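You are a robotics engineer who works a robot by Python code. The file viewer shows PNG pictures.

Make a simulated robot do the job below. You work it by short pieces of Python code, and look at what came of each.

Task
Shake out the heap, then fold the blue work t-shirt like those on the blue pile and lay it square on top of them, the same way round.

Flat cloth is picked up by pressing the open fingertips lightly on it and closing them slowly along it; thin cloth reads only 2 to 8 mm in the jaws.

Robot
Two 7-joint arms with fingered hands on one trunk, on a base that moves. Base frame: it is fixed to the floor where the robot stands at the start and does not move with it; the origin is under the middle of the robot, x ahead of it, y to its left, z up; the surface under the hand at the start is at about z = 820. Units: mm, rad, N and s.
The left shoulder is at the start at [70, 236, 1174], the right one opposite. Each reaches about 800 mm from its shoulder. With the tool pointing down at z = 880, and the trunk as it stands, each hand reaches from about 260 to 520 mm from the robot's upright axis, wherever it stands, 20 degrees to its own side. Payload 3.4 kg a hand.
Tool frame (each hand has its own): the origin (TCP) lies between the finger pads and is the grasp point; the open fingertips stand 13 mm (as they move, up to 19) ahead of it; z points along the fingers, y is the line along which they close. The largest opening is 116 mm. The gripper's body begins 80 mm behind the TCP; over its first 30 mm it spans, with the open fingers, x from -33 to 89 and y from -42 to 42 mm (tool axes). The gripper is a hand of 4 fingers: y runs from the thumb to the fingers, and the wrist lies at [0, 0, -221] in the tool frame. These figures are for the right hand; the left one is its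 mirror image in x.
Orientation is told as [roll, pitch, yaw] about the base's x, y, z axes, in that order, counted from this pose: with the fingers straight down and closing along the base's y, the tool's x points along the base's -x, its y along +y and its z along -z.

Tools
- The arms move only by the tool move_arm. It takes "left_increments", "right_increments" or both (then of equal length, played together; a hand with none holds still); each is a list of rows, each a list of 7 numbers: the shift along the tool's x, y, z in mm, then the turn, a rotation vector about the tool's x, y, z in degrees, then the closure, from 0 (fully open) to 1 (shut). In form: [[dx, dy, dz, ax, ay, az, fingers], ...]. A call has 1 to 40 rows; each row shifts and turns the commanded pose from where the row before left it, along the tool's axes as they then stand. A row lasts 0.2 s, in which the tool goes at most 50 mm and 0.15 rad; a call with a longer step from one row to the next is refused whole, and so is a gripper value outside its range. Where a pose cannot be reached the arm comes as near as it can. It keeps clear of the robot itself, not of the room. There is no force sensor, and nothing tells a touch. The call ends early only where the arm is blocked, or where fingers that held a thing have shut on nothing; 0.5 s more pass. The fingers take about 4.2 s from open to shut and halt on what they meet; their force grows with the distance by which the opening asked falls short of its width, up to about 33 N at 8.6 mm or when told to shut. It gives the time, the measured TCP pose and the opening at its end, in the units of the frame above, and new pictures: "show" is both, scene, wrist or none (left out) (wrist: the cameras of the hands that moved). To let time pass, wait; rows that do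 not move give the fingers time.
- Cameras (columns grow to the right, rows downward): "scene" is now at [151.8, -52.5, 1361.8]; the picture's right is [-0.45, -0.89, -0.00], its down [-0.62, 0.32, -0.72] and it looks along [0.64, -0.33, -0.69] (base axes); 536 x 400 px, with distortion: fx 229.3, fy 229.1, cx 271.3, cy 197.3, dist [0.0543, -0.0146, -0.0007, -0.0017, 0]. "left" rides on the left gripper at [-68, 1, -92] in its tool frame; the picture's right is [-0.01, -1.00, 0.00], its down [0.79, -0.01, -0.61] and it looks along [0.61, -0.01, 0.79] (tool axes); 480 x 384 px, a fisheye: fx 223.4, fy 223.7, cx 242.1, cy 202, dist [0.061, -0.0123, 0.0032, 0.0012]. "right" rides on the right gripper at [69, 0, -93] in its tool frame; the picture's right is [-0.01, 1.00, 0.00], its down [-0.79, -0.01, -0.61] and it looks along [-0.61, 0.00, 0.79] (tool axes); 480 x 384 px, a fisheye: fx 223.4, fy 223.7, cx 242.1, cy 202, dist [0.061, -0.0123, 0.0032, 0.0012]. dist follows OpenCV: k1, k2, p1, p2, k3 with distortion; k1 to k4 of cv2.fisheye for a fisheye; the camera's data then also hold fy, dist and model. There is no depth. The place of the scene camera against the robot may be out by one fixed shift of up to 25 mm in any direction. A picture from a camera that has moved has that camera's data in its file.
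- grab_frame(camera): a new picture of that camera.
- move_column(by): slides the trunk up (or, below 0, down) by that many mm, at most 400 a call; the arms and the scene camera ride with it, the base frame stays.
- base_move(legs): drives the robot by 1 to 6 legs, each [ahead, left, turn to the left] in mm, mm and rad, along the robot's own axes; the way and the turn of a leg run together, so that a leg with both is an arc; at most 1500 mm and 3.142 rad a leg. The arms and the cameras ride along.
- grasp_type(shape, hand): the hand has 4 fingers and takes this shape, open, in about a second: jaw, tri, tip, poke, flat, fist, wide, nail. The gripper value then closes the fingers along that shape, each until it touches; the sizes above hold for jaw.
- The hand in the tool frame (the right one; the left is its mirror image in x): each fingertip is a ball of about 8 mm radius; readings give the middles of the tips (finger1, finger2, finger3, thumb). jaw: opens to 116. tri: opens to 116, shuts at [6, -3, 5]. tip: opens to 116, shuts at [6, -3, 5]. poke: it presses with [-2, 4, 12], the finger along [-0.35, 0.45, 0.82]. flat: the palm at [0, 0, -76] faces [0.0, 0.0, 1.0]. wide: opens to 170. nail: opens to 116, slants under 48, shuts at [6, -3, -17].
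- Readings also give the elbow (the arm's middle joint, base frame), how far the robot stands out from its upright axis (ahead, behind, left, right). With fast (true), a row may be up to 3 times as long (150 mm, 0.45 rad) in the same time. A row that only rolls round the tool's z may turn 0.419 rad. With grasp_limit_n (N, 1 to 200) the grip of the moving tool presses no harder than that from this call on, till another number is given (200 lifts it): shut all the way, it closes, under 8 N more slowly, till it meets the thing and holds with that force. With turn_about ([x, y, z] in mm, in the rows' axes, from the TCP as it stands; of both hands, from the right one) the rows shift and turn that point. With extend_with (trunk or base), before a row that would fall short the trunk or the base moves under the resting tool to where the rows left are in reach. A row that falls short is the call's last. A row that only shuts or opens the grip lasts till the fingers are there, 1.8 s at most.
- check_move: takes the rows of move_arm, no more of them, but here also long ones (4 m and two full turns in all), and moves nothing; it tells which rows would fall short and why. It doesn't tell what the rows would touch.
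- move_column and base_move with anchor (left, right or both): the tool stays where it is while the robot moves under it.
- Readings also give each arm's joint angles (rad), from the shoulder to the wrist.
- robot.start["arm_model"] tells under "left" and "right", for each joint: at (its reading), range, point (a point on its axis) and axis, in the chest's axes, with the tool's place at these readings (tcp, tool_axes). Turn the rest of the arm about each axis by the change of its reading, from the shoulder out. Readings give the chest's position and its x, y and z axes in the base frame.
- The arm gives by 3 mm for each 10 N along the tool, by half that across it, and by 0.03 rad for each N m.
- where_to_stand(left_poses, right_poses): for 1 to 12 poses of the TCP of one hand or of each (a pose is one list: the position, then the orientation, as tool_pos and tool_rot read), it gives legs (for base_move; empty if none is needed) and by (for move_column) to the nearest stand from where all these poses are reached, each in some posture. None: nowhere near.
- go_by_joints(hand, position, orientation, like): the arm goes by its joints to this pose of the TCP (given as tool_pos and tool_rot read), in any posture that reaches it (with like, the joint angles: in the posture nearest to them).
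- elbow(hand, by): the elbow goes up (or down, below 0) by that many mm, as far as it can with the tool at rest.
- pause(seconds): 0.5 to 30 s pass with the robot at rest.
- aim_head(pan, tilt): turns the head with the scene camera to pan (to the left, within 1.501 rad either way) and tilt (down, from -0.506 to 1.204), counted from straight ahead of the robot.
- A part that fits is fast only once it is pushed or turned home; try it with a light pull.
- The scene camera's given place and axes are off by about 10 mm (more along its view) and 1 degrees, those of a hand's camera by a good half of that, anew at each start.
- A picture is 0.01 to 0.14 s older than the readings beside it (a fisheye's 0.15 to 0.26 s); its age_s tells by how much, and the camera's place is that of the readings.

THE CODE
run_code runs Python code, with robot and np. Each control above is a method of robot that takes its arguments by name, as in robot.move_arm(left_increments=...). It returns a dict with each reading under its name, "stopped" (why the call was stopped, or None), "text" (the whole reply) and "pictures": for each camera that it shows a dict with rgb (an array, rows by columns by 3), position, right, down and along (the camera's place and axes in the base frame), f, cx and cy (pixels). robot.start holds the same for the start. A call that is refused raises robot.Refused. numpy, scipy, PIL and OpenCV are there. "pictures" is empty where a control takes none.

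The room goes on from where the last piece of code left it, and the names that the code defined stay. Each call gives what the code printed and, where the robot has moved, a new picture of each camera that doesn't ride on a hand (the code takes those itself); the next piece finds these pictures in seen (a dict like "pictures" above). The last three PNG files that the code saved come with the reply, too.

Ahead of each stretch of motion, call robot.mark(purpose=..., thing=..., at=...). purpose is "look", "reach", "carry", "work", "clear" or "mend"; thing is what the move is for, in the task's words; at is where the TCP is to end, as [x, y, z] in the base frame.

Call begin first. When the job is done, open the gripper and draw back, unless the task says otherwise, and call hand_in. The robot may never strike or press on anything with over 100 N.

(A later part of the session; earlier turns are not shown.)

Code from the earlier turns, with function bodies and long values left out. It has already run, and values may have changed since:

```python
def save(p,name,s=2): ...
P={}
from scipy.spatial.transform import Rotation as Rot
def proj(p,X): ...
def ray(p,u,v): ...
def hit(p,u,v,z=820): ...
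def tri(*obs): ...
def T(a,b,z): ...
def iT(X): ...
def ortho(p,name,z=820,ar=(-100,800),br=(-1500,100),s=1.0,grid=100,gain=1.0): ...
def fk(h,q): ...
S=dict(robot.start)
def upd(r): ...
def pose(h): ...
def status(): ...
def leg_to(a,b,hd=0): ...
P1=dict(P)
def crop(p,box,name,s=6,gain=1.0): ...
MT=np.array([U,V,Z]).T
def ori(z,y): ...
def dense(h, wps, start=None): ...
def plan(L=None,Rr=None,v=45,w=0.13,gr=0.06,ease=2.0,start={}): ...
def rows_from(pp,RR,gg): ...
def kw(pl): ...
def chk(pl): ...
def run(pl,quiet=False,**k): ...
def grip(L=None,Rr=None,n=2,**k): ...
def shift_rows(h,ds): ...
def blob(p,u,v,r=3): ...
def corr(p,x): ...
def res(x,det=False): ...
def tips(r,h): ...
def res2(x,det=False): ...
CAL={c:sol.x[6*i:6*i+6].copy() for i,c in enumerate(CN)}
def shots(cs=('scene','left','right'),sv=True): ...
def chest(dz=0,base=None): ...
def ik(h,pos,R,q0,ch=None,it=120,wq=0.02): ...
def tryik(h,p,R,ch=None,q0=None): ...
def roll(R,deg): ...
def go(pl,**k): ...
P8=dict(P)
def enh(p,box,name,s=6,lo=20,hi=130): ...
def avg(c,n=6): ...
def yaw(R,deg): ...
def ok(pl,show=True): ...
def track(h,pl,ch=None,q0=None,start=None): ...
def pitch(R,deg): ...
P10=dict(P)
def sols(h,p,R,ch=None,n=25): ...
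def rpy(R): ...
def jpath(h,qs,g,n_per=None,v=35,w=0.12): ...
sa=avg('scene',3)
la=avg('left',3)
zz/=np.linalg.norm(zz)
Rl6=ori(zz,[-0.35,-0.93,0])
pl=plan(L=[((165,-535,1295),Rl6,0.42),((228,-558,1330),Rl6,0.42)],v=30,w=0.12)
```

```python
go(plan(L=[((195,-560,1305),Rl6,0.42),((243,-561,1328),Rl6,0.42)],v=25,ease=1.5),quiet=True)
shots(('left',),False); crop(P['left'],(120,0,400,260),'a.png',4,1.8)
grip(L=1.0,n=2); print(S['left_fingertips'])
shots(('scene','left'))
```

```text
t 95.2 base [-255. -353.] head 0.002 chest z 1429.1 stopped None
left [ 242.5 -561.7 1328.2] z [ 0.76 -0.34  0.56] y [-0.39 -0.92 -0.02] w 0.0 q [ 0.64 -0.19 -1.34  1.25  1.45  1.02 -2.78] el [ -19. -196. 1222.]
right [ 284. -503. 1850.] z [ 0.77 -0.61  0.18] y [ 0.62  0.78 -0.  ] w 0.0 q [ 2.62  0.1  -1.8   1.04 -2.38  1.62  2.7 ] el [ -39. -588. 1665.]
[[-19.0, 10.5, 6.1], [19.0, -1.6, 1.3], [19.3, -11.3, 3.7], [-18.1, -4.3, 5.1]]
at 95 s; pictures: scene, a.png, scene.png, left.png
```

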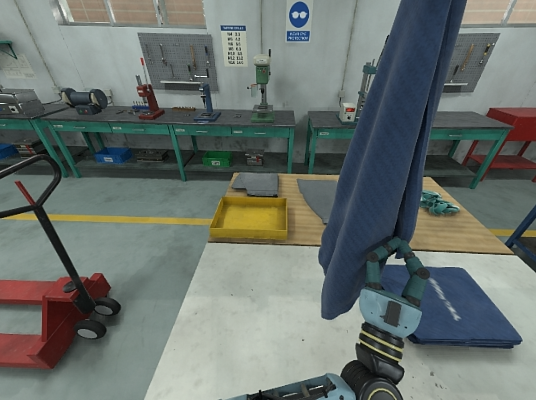

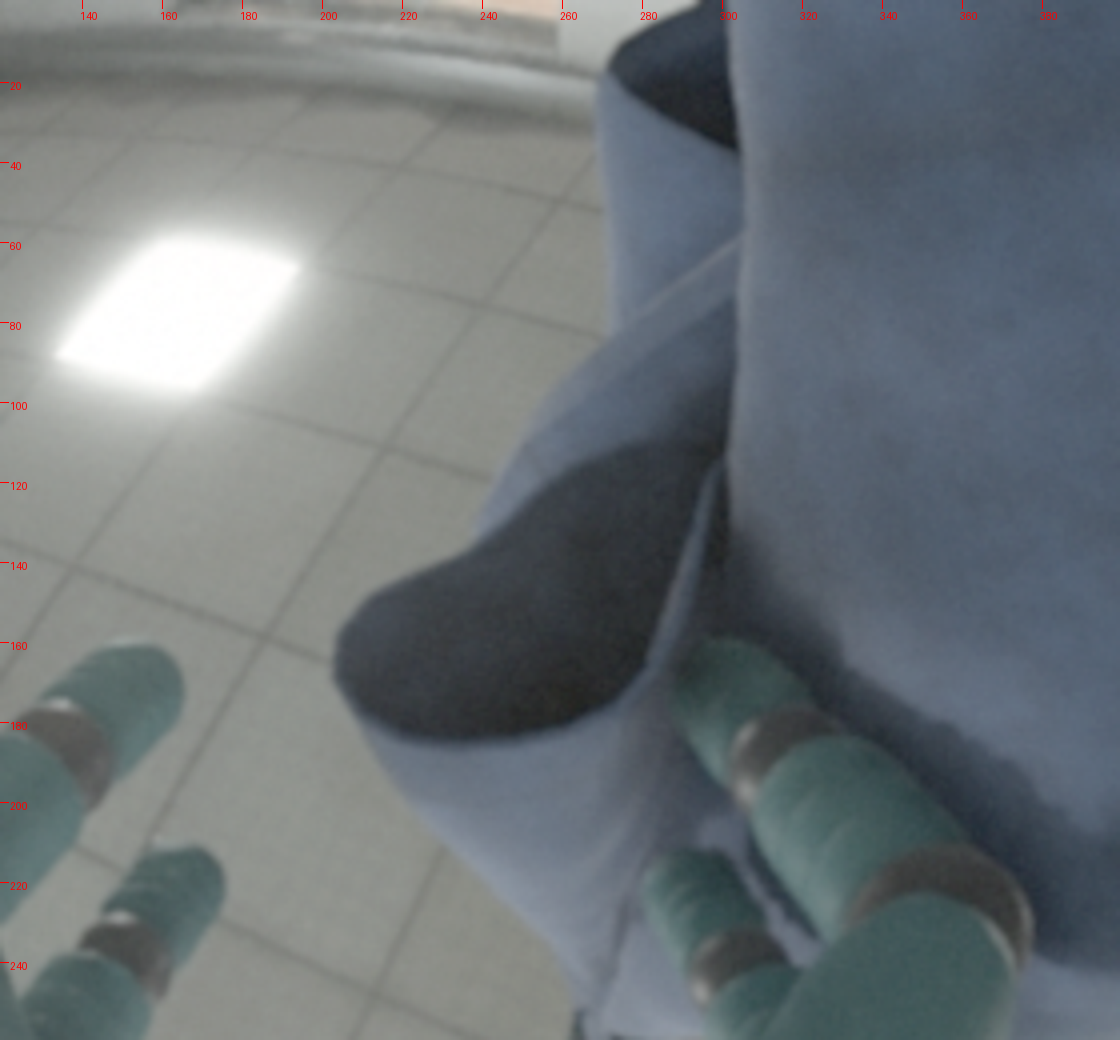

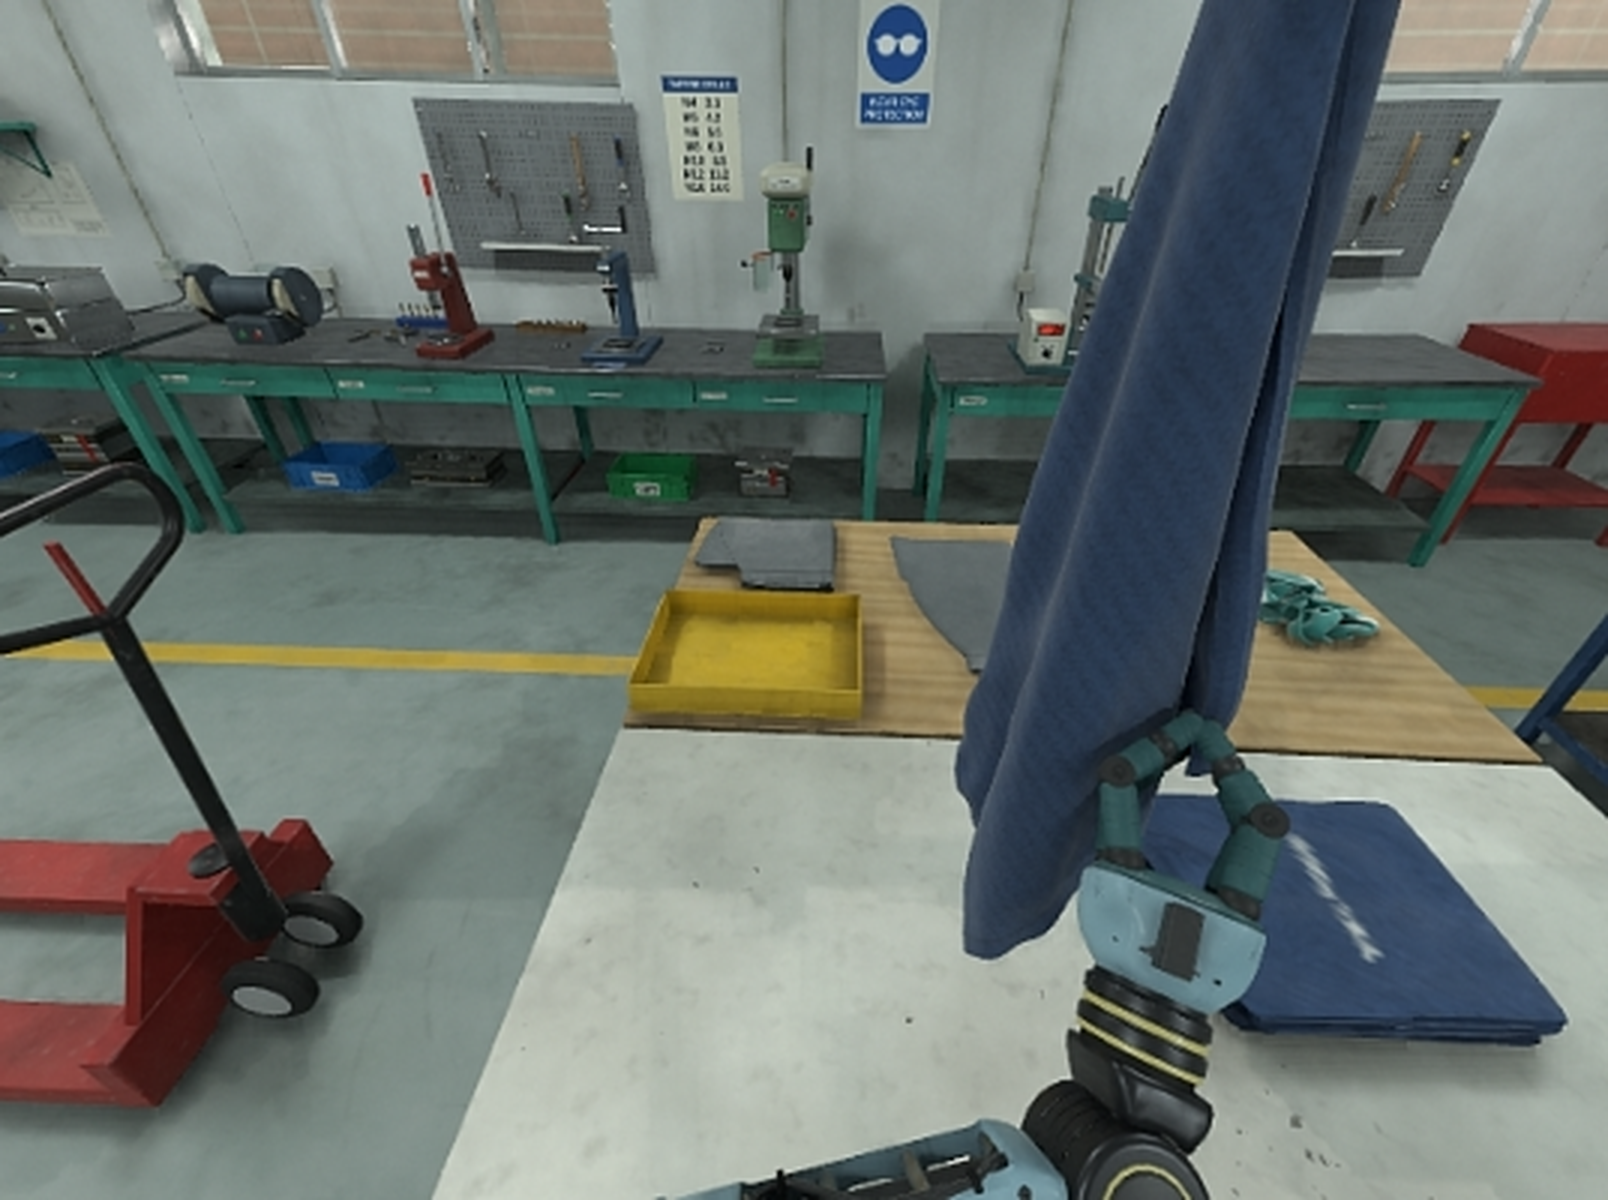

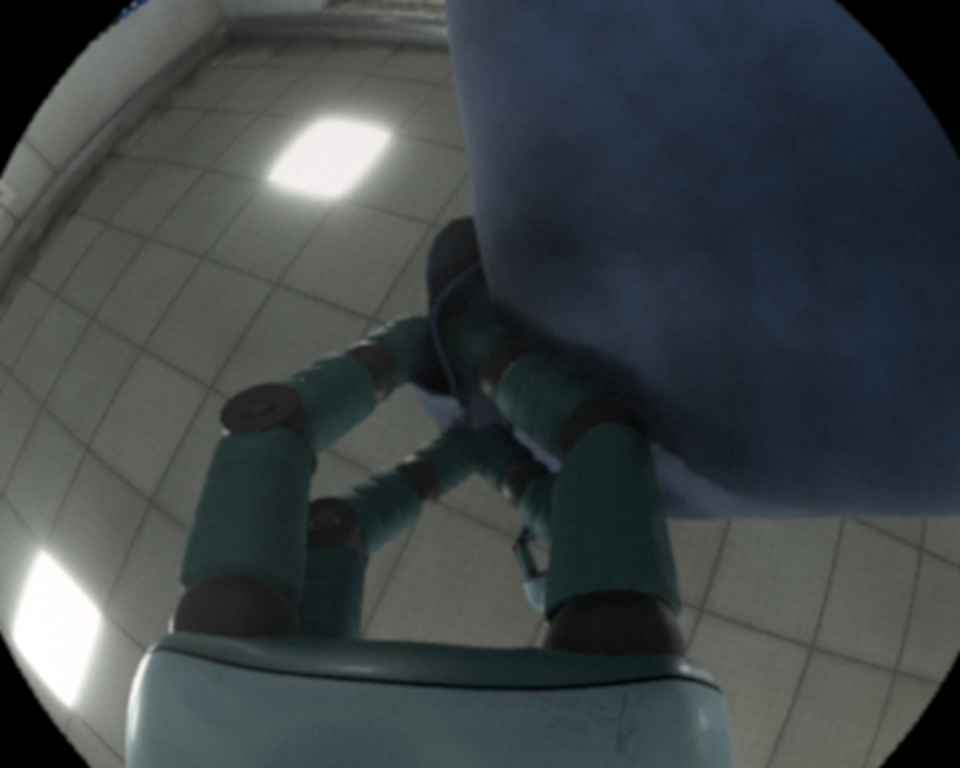

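```python
robot.mark(purpose='work',thing='spread the t-shirt by sleeve and hem corner',at=T(165,-490,1345).tolist())
Rl7=ori([0.65,-0.6,0.45],[-0.68,-0.73,0])
go(plan(L=[((160,-510,1345),Rl7)],v=25,ease=1.5)); print(S['left_fingertips'])
shots(('scene','left'))
```

```text
t 97.3 base [-255. -353.] head 0.002 chest z 1428.6 stopped None
left [ 160.2 -509.1 1345.3] z [ 0.65 -0.6   0.46] y [-0.68 -0.73  0.  ] w 0.0 q [ 0.55  0.25 -1.35  1.95  1.71  0.72 -2.94] el [ -34.  -77. 1200.]
right [ 284.2 -502.1 1849.9] z [ 0.77 -0.61  0.18] y [ 0.62  0.78 -0.  ] w 0.0 q [ 2.62  0.1  -1.8   1.03 -2.38  1.62  2.69] el [ -39. -588. 1664.]
[[-19.6, 10.8, 6.3], [19.0, -1.6, 1.3], [19.3, -11.3, 3.7], [-18.1, -4.3, 5.1]]
at 98 s; pictures: scene, scene.png, left.png
```

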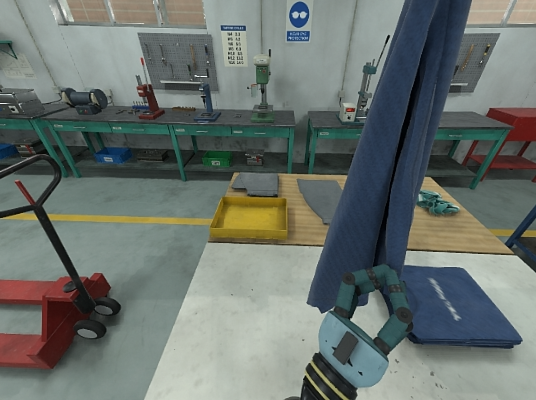

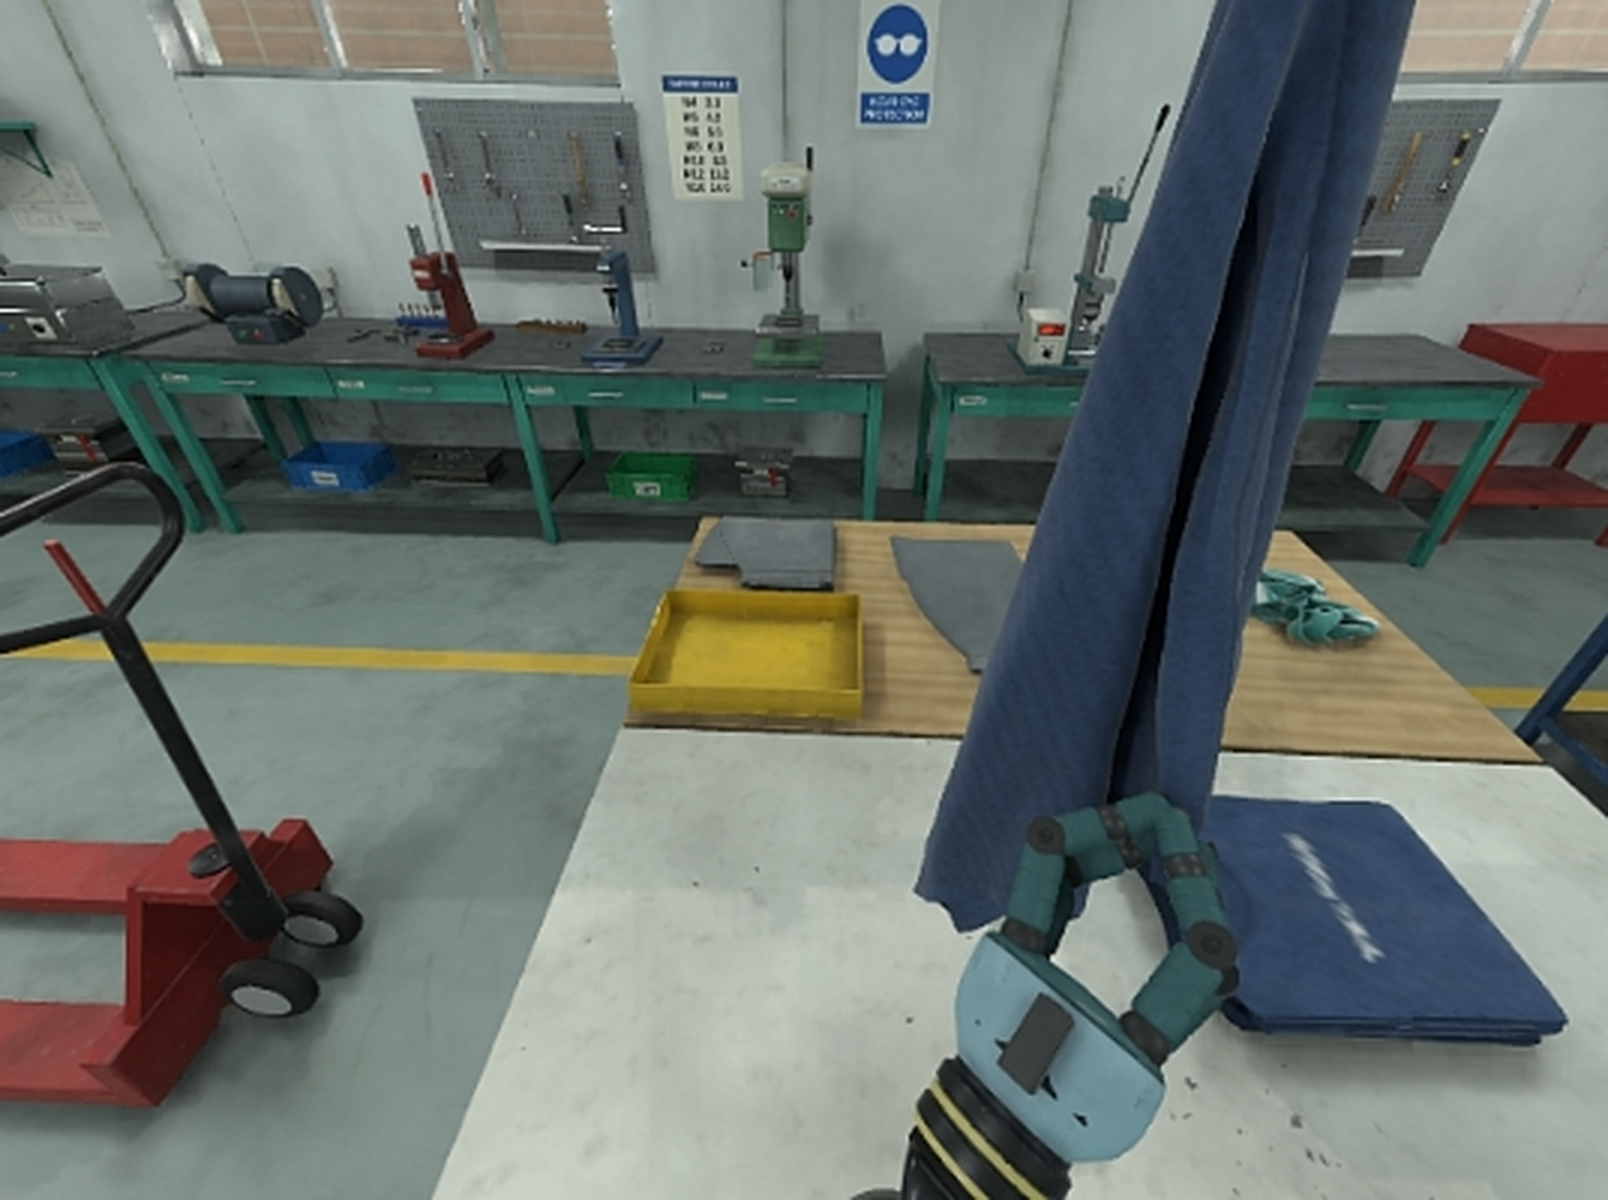

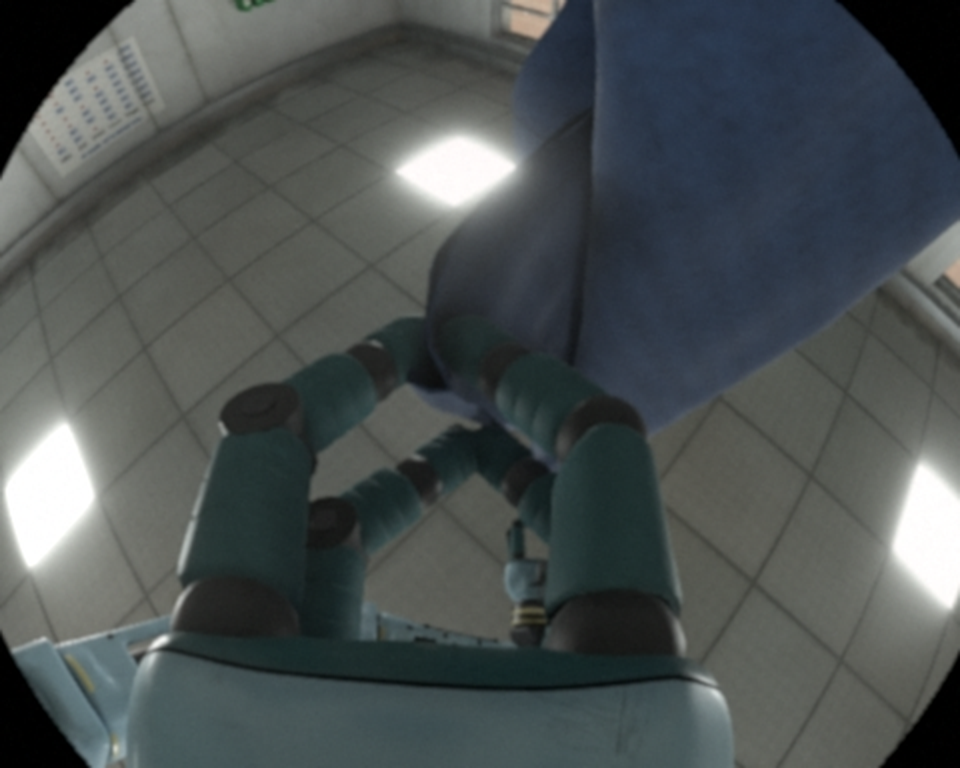

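```python
Rl8=ori([0.5,-0.85,0.1],[-0.86,-0.5,0]); Rl9=ori([0.45,-0.85,-0.25],[-0.88,-0.47,0])
Rr9=ori([0.8,-0.55,-0.1],[0.57,0.82,0])
pl=plan(L=[((190,-330,1350),Rl8),((270,-110,1440),Rl9)],Rr=[((290,-590,1760),None),((300,-625,1450),Rr9)],v=36,ease=3)
track('left',pl); track('right',pl)
def dist(pl):
    o={}
    for h in pl:
        p,R=pose(h); o[h]=[]
        for r in pl[h]:
            p=p+R@np.array(r[:3]); R=R@Rot.from_rotvec(np.radians(r[3:6])).as_matrix(); o[h].append(p)
    return np.linalg.norm(np.array(o['left'])-np.array(o['right']),axis=1).round()
print(dist(pl))
robot.mark(purpose='work',thing='spread the t-shirt by sleeve and hem corner',at=T(270,-110,1440).tolist())
go(pl); shots()
```

```text
left end q [ 1.6   1.45 -1.4   1.79 -0.49  0.86  0.51] max err 0 0.0 el [-120.  153. 1435.]
right end q [ 1.63  0.91 -1.48  2.21 -2.84  1.91  2.98] max err 23 0.17 el [  10. -785. 1443.]
[517. 511. 505. 500. 498. 497. 494. 490. 487. 484. 484. 486. 491. 498. 506. 512. 516.]
NOT RUN 17 right hand would fall short: row 15, 16 (row 15: joint 5, 7 at its end (1 is at the shoulder); short by 30.0 mm and 0.017 rad; another posture of the arm reaches the last pose; with extend_with the robot looks for a place from which the rows are in reach)
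left fingertips at the last pose, as now bent (base frame): [[667.0, -150.0, 1421.0], [681.0, -155.0, 1459.0], [690.0, -155.0, 1458.0], [682.0, -148.0, 1421.0]]
right fingertips at the last pose, as now bent (base frame): [[531.0, -632.0, 1431.0], [528.0, -638.0, 1468.0], [516.0, -644.0, 1469.0], [519.0, -633.0, 1432.0]]
Traceback (most recent call last):
  File "code44", line 15, in <module>
    go(pl); shots()
    ~~^^^^
  File "code24", line 6, in go
    print('NOT RUN',n,r['text'][:700]); raise RuntimeError('reach')
                                        ^^^^^^^^^^^^^^^^^^^^^^^^^^^
RuntimeError: reach
at 98 s; pictures: scene
```

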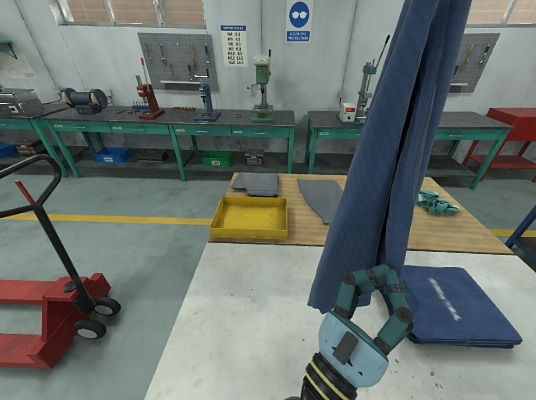

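```python
Rr9=ori([0.8,0.05,-0.6],[0.0,1,0])
pl=plan(L=[((190,-330,1350),Rl8),((270,-110,1440),Rl9)],Rr=[((290,-590,1760),ori([0.93,-0.35,-0.05],[0.35,0.93,0])),((280,-628,1440),Rr9)],v=36,ease=3)
track('right',pl); print(dist(pl))
go(pl); shots()
```

```text
right end q [ 1.78  1.32 -1.29  2.17 -1.92  1.29  2.43] max err 0 0.0 el [ -89. -845. 1457.]
[517. 511. 505. 500. 498. 497. 494. 490. 486. 484. 484. 486. 492. 499. 508. 514. 518.]
t 103.0 base [-255. -353.] head 0.002 chest z 1428.7 stopped None
left [ 269.9 -110.2 1440.3] z [ 0.45 -0.86 -0.25] y [-0.88 -0.47  0.  ] w 0.0 q [ 0.62  1.22 -0.21  1.8   2.26 -1.04 -2.37] el [-102.  138. 1364.]
right [ 281.2 -627.  1440.1] z [ 0.8   0.05 -0.6 ] y [-0.04  1.    0.03] w 0.0 q [ 2.25  1.32 -1.79  2.17 -1.87  1.19  2.48] el [-103. -847. 1483.]
at 104 s; pictures: scene, scene.png, left.png, right.png
```

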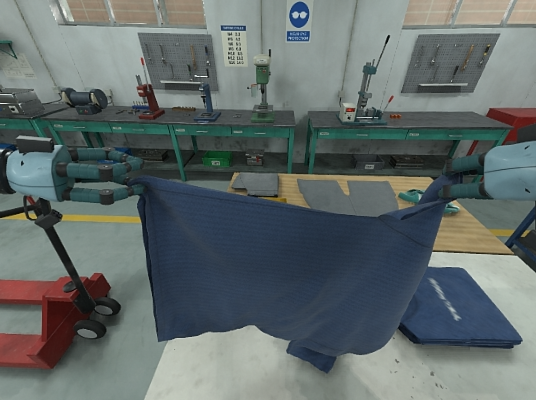

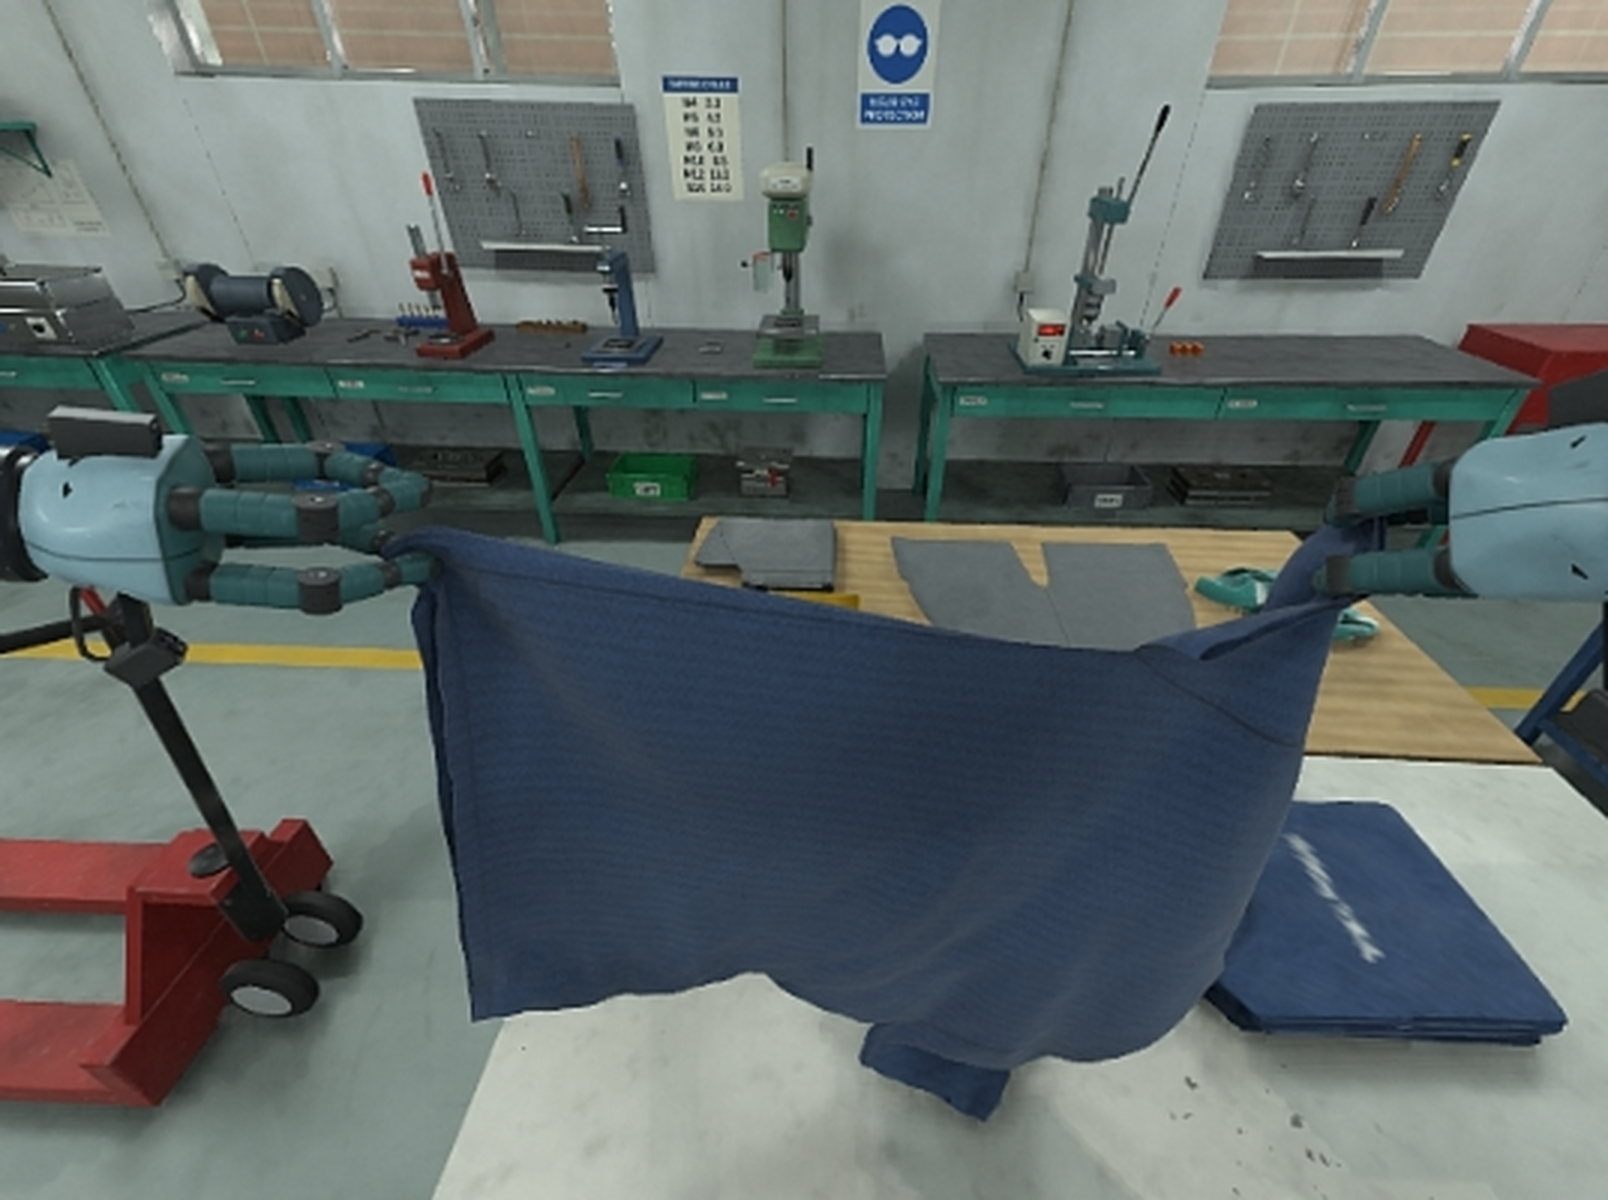

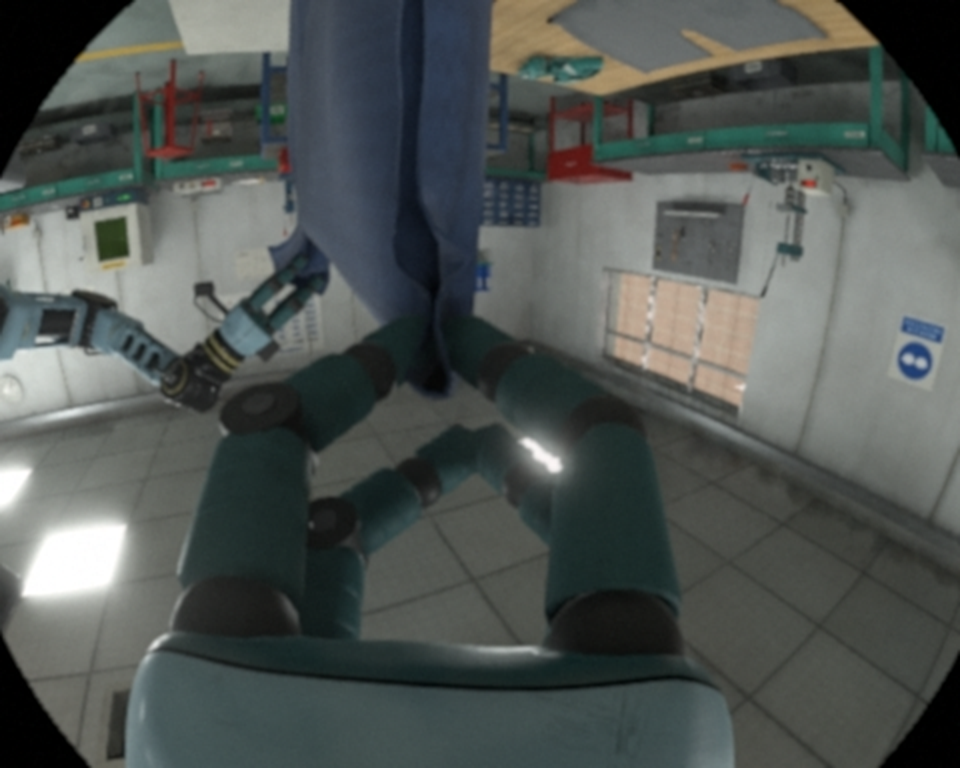

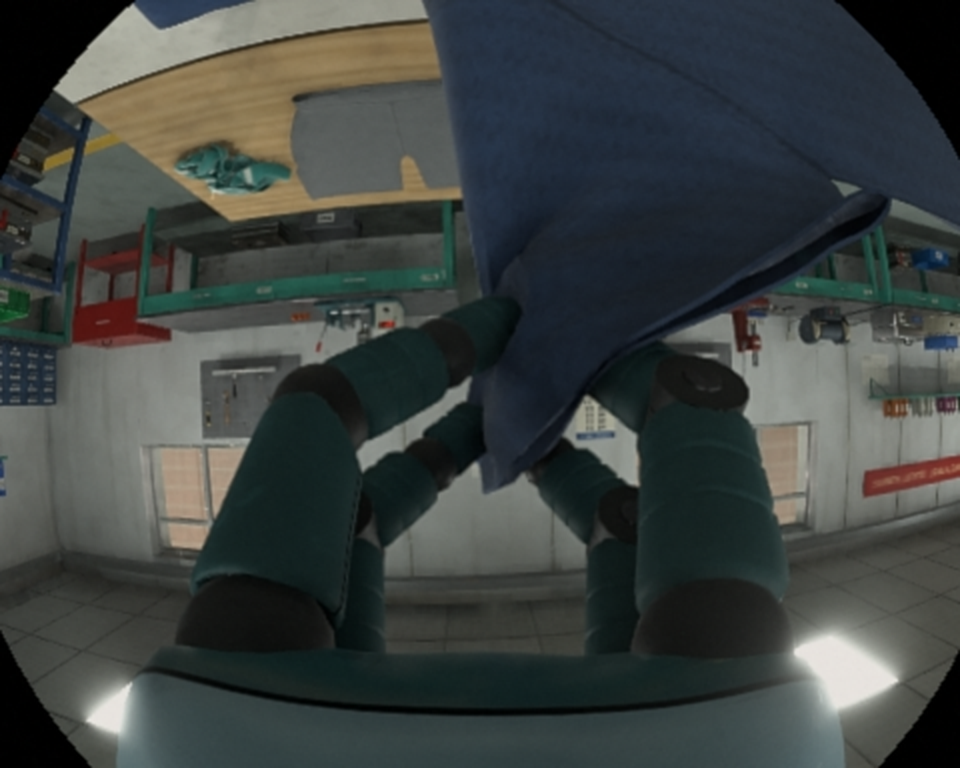

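```python
sa=avg('scene',4); P14=dict(scene=sa)
enh(sa,(260,160,470,390),'a.png',6,25,100)
def hita(p,u,v,a):
    d=ray(p,u,v); o=iT(p['position']); dt=MT.T@d; return o+dt*(a-o[0])/dt[0]
for n,uv in dict(hemA=(157,340),wave=(252,324),pitA=(290,342),slA1=(287,353),slA2=(328,373),shA=(368,354),r1=(408,320),shB=(434,248),pitB=(380,216)).items(): print(n,hita(sa,*uv,270).round())
```

```text
hemA [270.   9. 873.]
wave [ 270. -282.  988.]
pitA [ 270. -389.  901.]
slA1 [ 270. -384.  831.]
slA2 [ 270. -525.  709.]
shA [ 270. -620.  862.]
r1 [ 270. -671. 1055.]
shB [ 270. -638. 1305.]
pitB [ 270. -522. 1376.]
at 109 s; pictures: a.png
```

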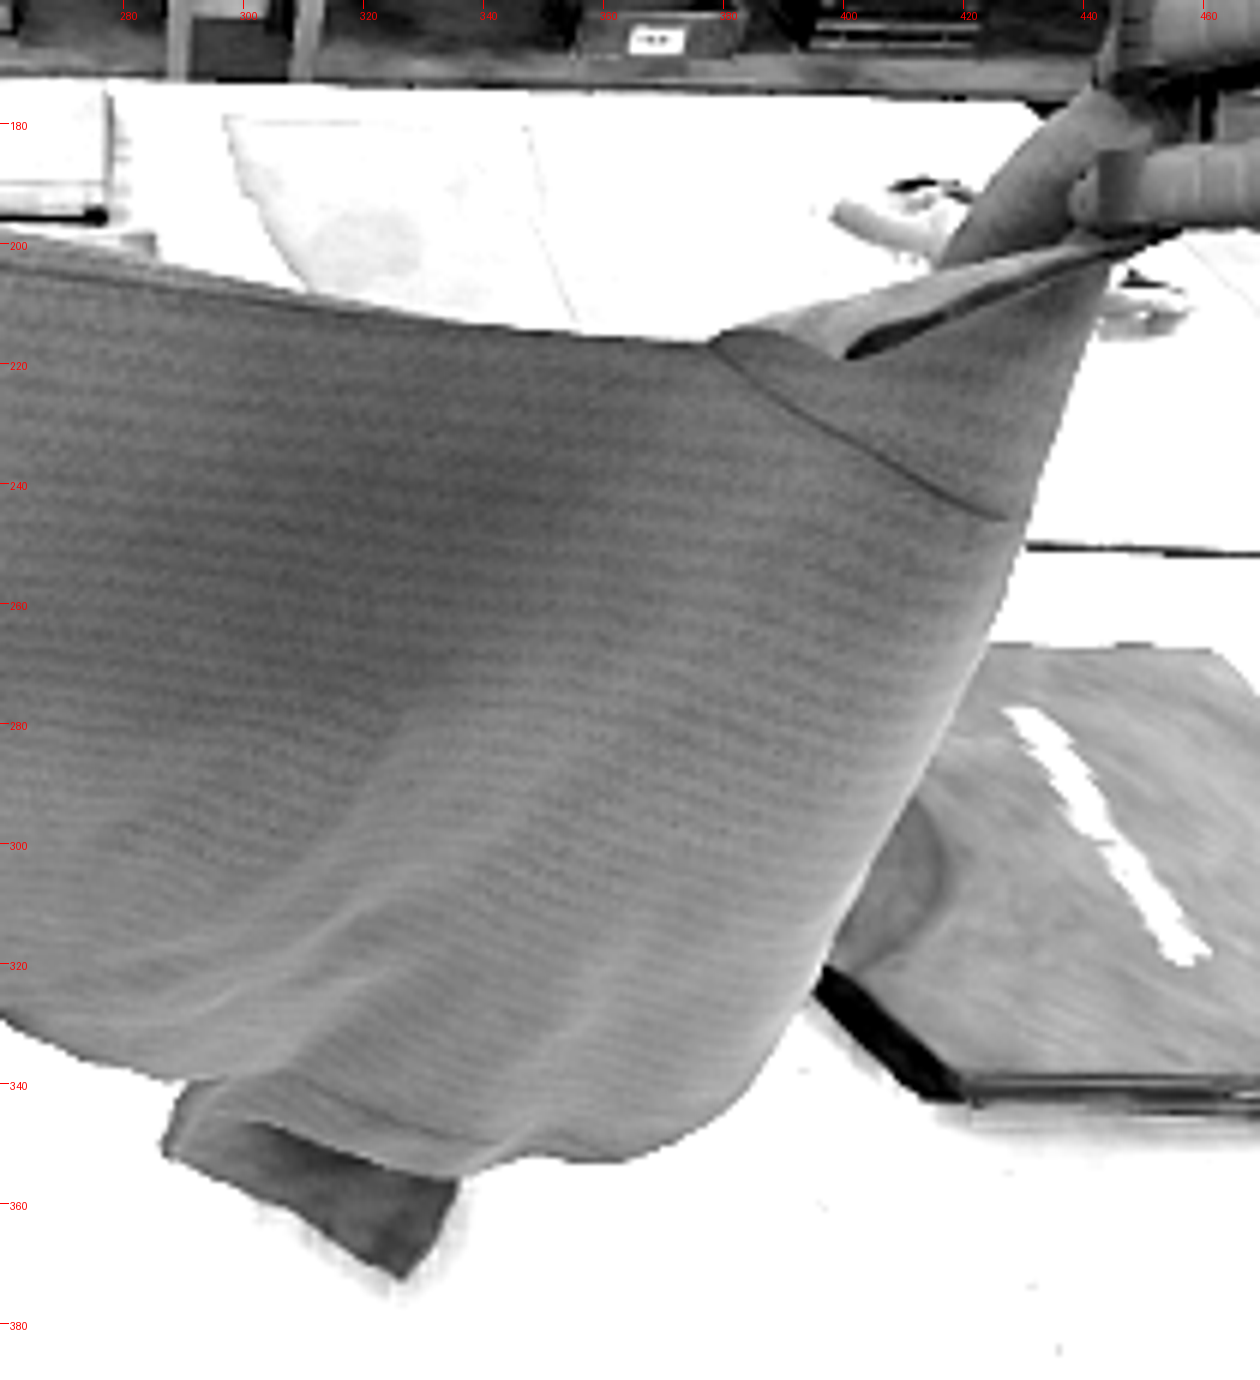

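```python
for p,uvs in [(P8['left'],[(417,244),(397,189)]),(P10['left'],[(437,275)]),(corr(P1['left'],CAL['left']),[(420,241),(370,270),(385,325),(20,300),(65,330)])]:
    for uv in uvs: print(uv,iT(hit(p,*uv,0)).round())
RL=ori([0.5,-0.55,-0.67],[-0.74,-0.67,0]); RR_=ori([0.7,0.05,-0.7],[0,1,0])
qL=tryik('left',(-50,-110,1000),RL,chest(base=(-560,-353,0,1170))); qR=tryik('right',(-80,-640,1000),RR_,chest(base=(-560,-353,0,1170)))
qL=tryik('left',(400,-80,930),RL,chest(base=(-130,-353,0,1170)),qL); qR=tryik('right',(370,-610,930),RR_,chest(base=(-130,-353,0,1170)),qR)
qL=tryik('left',(545,-35,860),RL,chest(base=(-130,-353,0,1170)),qL); qR=tryik('right',(630,-560,860),RR_,chest(base=(-130,-353,0,1170)),qR)
qL=tryik('left',(340,-35,850),RL,chest(base=(-130,-353,0,1170)),qL); qR=tryik('right',(230,-560,850),ori([0.2,0,-1],[0,1,0]),chest(base=(-130,-353,0,1170)),qR)
```

```text
(417, 244) [-1035. -1314.     0.]
(397, 189) [-1036. -2071.     0.]
(437, 275) [-1050. -1330.     0.]
(420, 241) [-1103. -2199.     0.]
(370, 270) [-1515. -1743.     0.]
(385, 325) [-3460. -3026.     0.]
(20, 300) [-3269.  4404.     0.]
(65, 330) [-4499.  3890.     0.]
left (-50, -110, 1000) q [ 0.42  1.28 -0.37  2.02  1.62 -0.95 -1.92] err 0 0.0 el [-431.  143. 1099.]
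right (-80, -640, 1000) q [ 1.4   1.55 -1.45  2.4  -2.24  1.01  2.6 ] err 0 0.0 el [-458. -860. 1168.]
left (400, -80, 930) q [ 0.29  1.15 -0.33  1.84  1.59 -0.92 -2.15] err 0 0.0 el [  -2.  130. 1061.]
right (370, -610, 930) q [ 0.67  1.31 -0.93  2.3  -2.54  1.05  2.67] err 0 0.0 el [   9. -846. 1109.]
left (545, -35, 860) q [ 0.9   0.58 -0.51  0.72  1.5  -1.11 -2.75] err 0 0.0 el [ 138.   24. 1043.]
right (630, -560, 860) q [ 1.25  0.36 -1.47  0.75 -2.16  0.62  2.18] err 0 0.0 el [ 191. -658. 1090.]
left (340, -35, 850) q [-0.27  0.99  0.11  1.85  1.58 -0.93 -2.45] err 0 0.0 el [ -73.  114. 1019.]
right (230, -560, 850) q [ 0.84  1.17 -1.23  2.37 -2.18  1.46  2.75] err 0 0.0 el [  43. -828. 1090.]
at 109 s; pictures: none, as the robot has not moved
```

```python
robot.mark(purpose='work',thing='shake out the spread t-shirt in front of the table edge',at=T(-60,-110,1440).tolist())
upd(robot.base_move(legs=[[-340,0,0]])); status()
ds=[(0,0,-110),(0,0,0),(0,0,110),(0,0,-110),(0,0,0),(0,0,110),(0,0,0)]
run({'left':shift_rows('left',ds),'right':shift_rows('right',ds)},fast=True)
upd(robot.aim_head(pan=0.0,tilt=0.9))
shots()
```

```text
t 111.6 base [-588. -352.] head -0.008 chest z 1428.7 stopped None
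left [ -69.3 -112.2 1441.2] z [ 0.45 -0.86 -0.25] y [-0.89 -0.47 -0.  ] w 0.0 q [ 0.62  1.22 -0.21  1.8   2.26 -1.03 -2.37] el [-438.  138. 1364.]
right [ -61.3 -629.8 1441.5] z [ 0.8   0.05 -0.6 ] y [-0.04  1.    0.03] w 0.0 q [ 2.25  1.32 -1.79  2.17 -1.87  1.19  2.48] el [-445. -847. 1483.]
t 114.4 base [-589. -351.] head -0.008 chest z 1427.9 stopped None
left [ -66.7 -112.6 1440.4] z [ 0.45 -0.86 -0.25] y [-0.89 -0.46  0.  ] w 0.0 q [ 0.63  1.23 -0.22  1.8   2.26 -1.03 -2.37] el [-438.  138. 1365.]
right [ -58.1 -628.4 1440.1] z [ 0.8   0.05 -0.6 ] y [-0.03  1.    0.03] w 0.0 q [ 2.22  1.32 -1.75  2.17 -1.87  1.2   2.48] el [-442. -846. 1481.]
at 116 s; pictures: scene, scene.png, left.png, right.png
```

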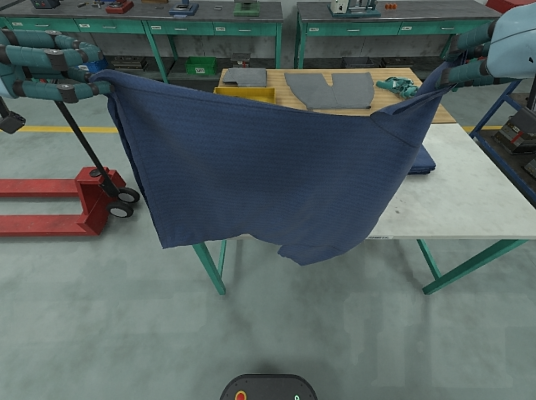

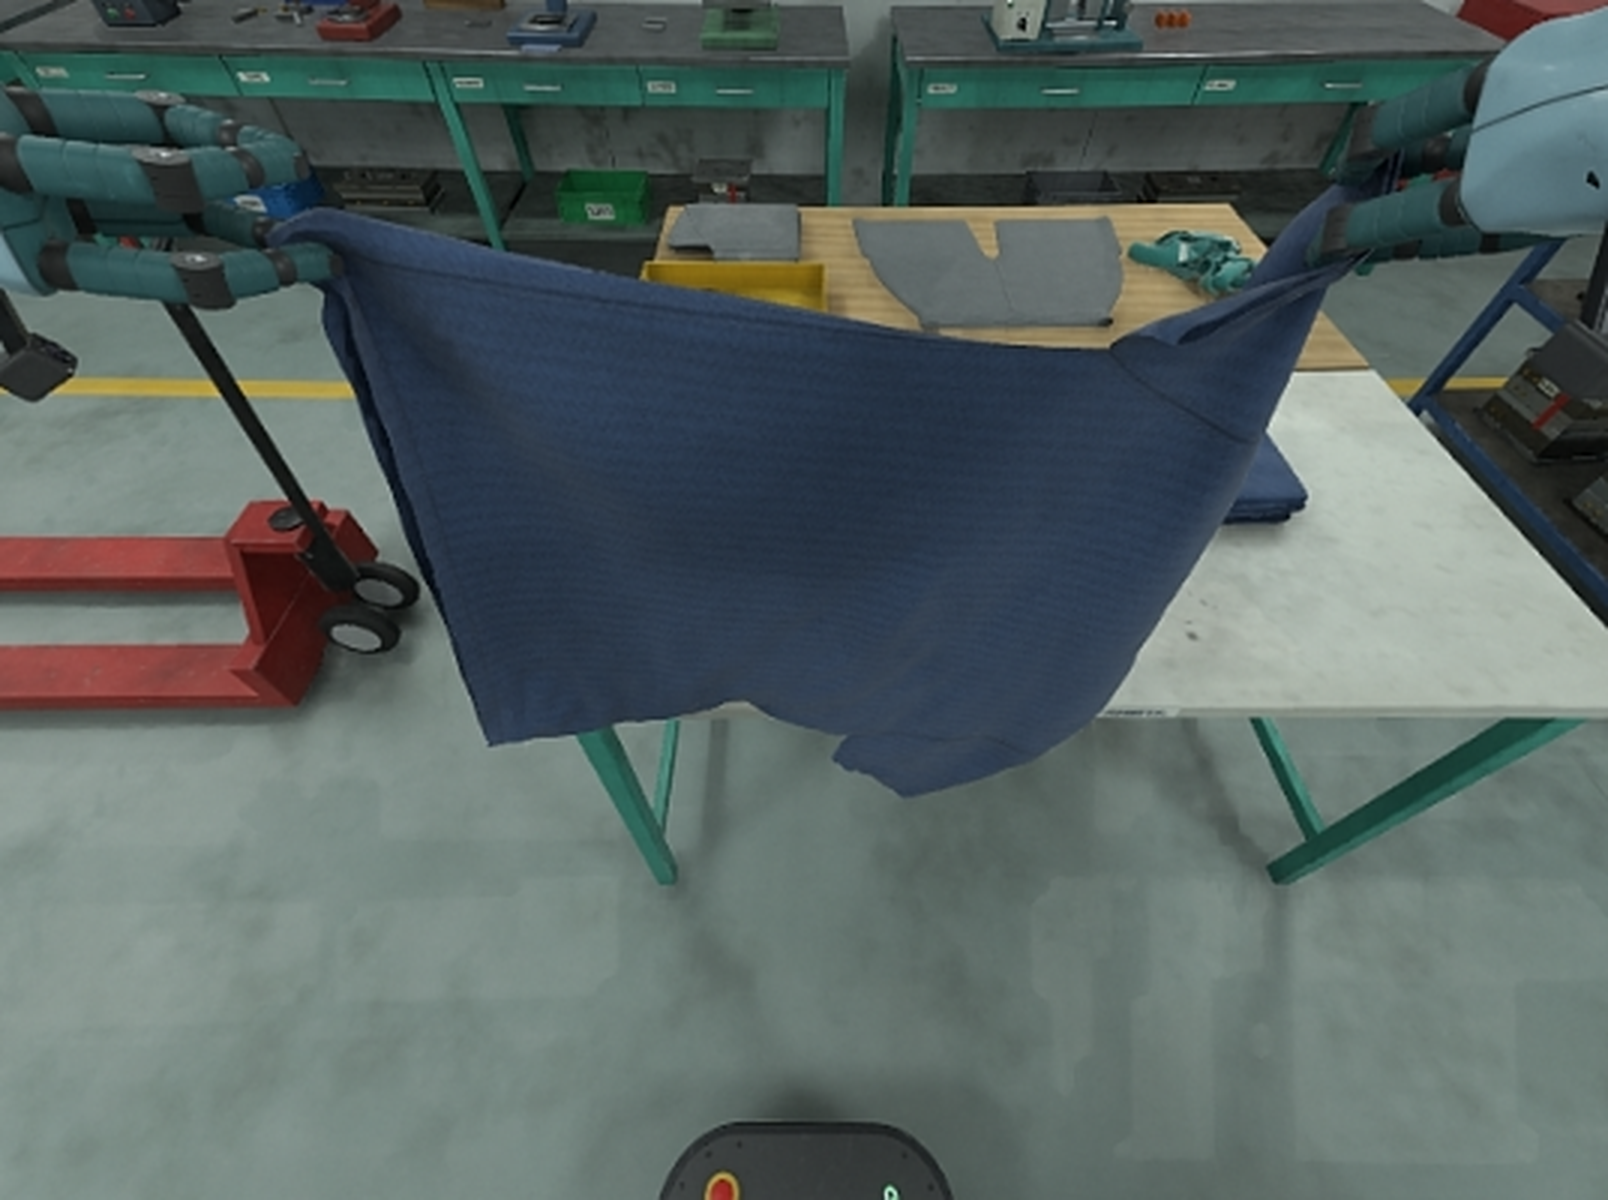

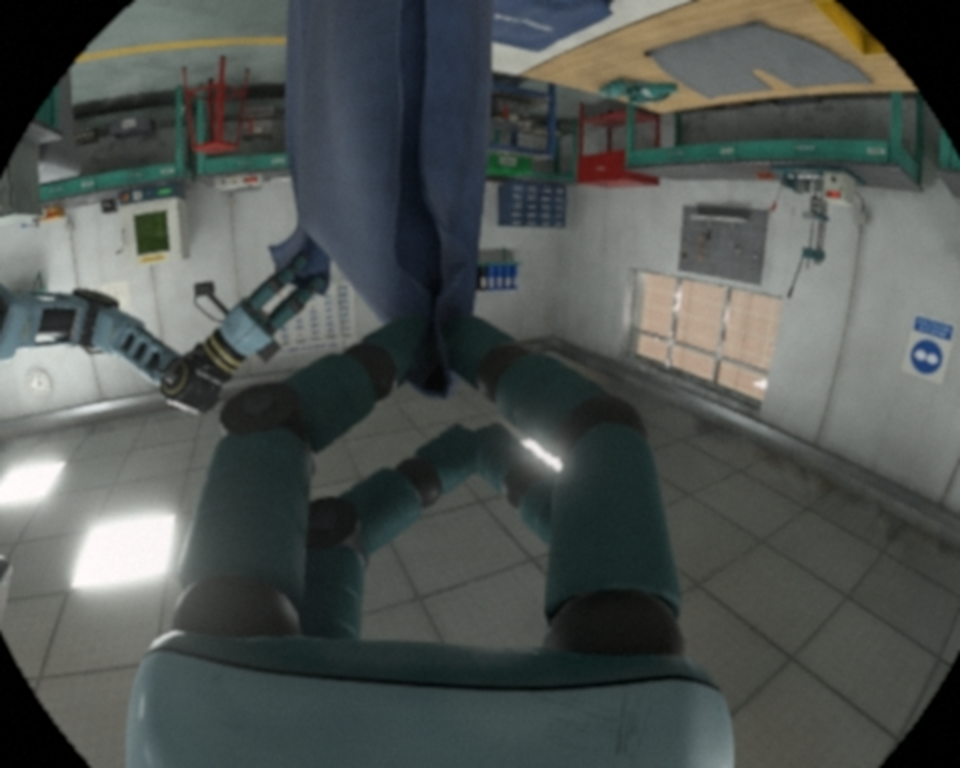

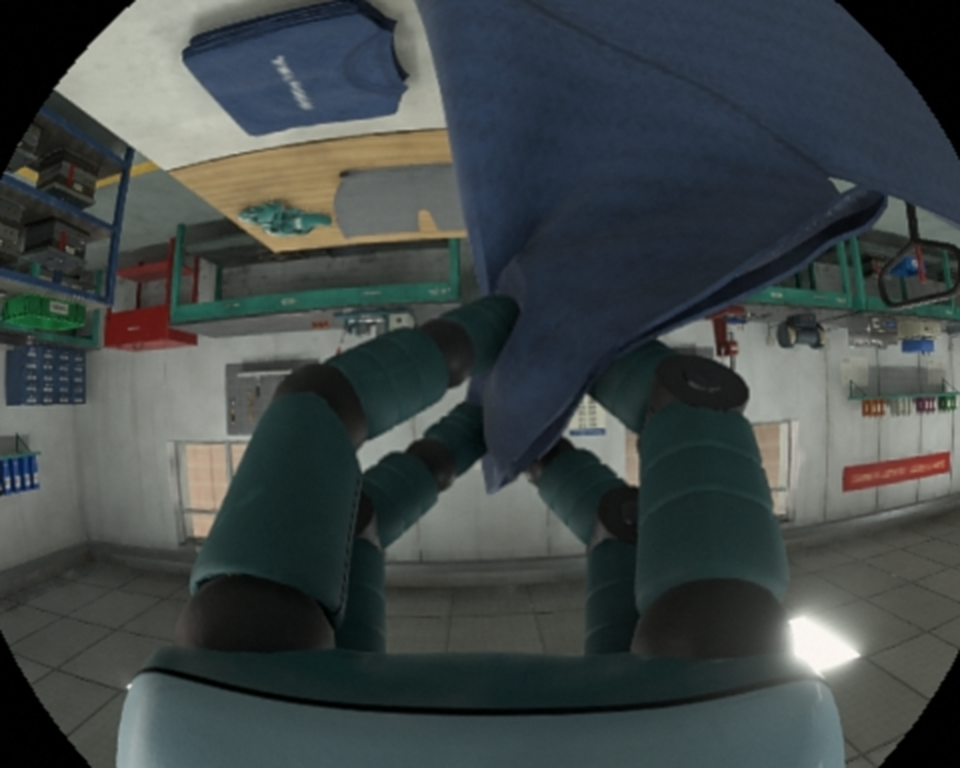

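```python
RL=ori([0.5,-0.6,-0.62],[-0.76,-0.64,0]); RR_=ori([0.75,0.0,-0.66],[0,1,0])
robot.mark(purpose='carry',thing='lay the t-shirt flat on the table, back up',at=T(560,-35,860).tolist())
pl=plan(L=[((-90,-135,1400),None),((-95,-160,1195),RL)],Rr=[((-90,-660,1400),None),((-100,-692,1190),RR_)],v=40)
print(dist(pl)); go(pl,quiet=True)
upd(robot.move_column(by=-255)); status()
shots(('scene',))
```

```text
[518. 523. 526. 529. 530. 531. 532. 532. 532.]
t 121.6 base [-588. -352.] head -0.008 chest z 1174.2 stopped None
left [ -95.9 -160.2  940.8] z [ 0.5  -0.6  -0.62] y [-0.77 -0.64  0.  ] w 0.0 q [ 0.33  1.28 -0.54  2.11  1.49 -0.67 -1.9 ] el [-464.  141. 1094.]
right [ -99.8 -692.1  935.5] z [ 0.75  0.   -0.66] y [-0.  1.  0.] w 0.0 q [ 1.86  1.62 -2.2   2.3  -2.57  0.78  2.68] el [-509. -863. 1161.]
at 122 s; pictures: scene, scene.png
```

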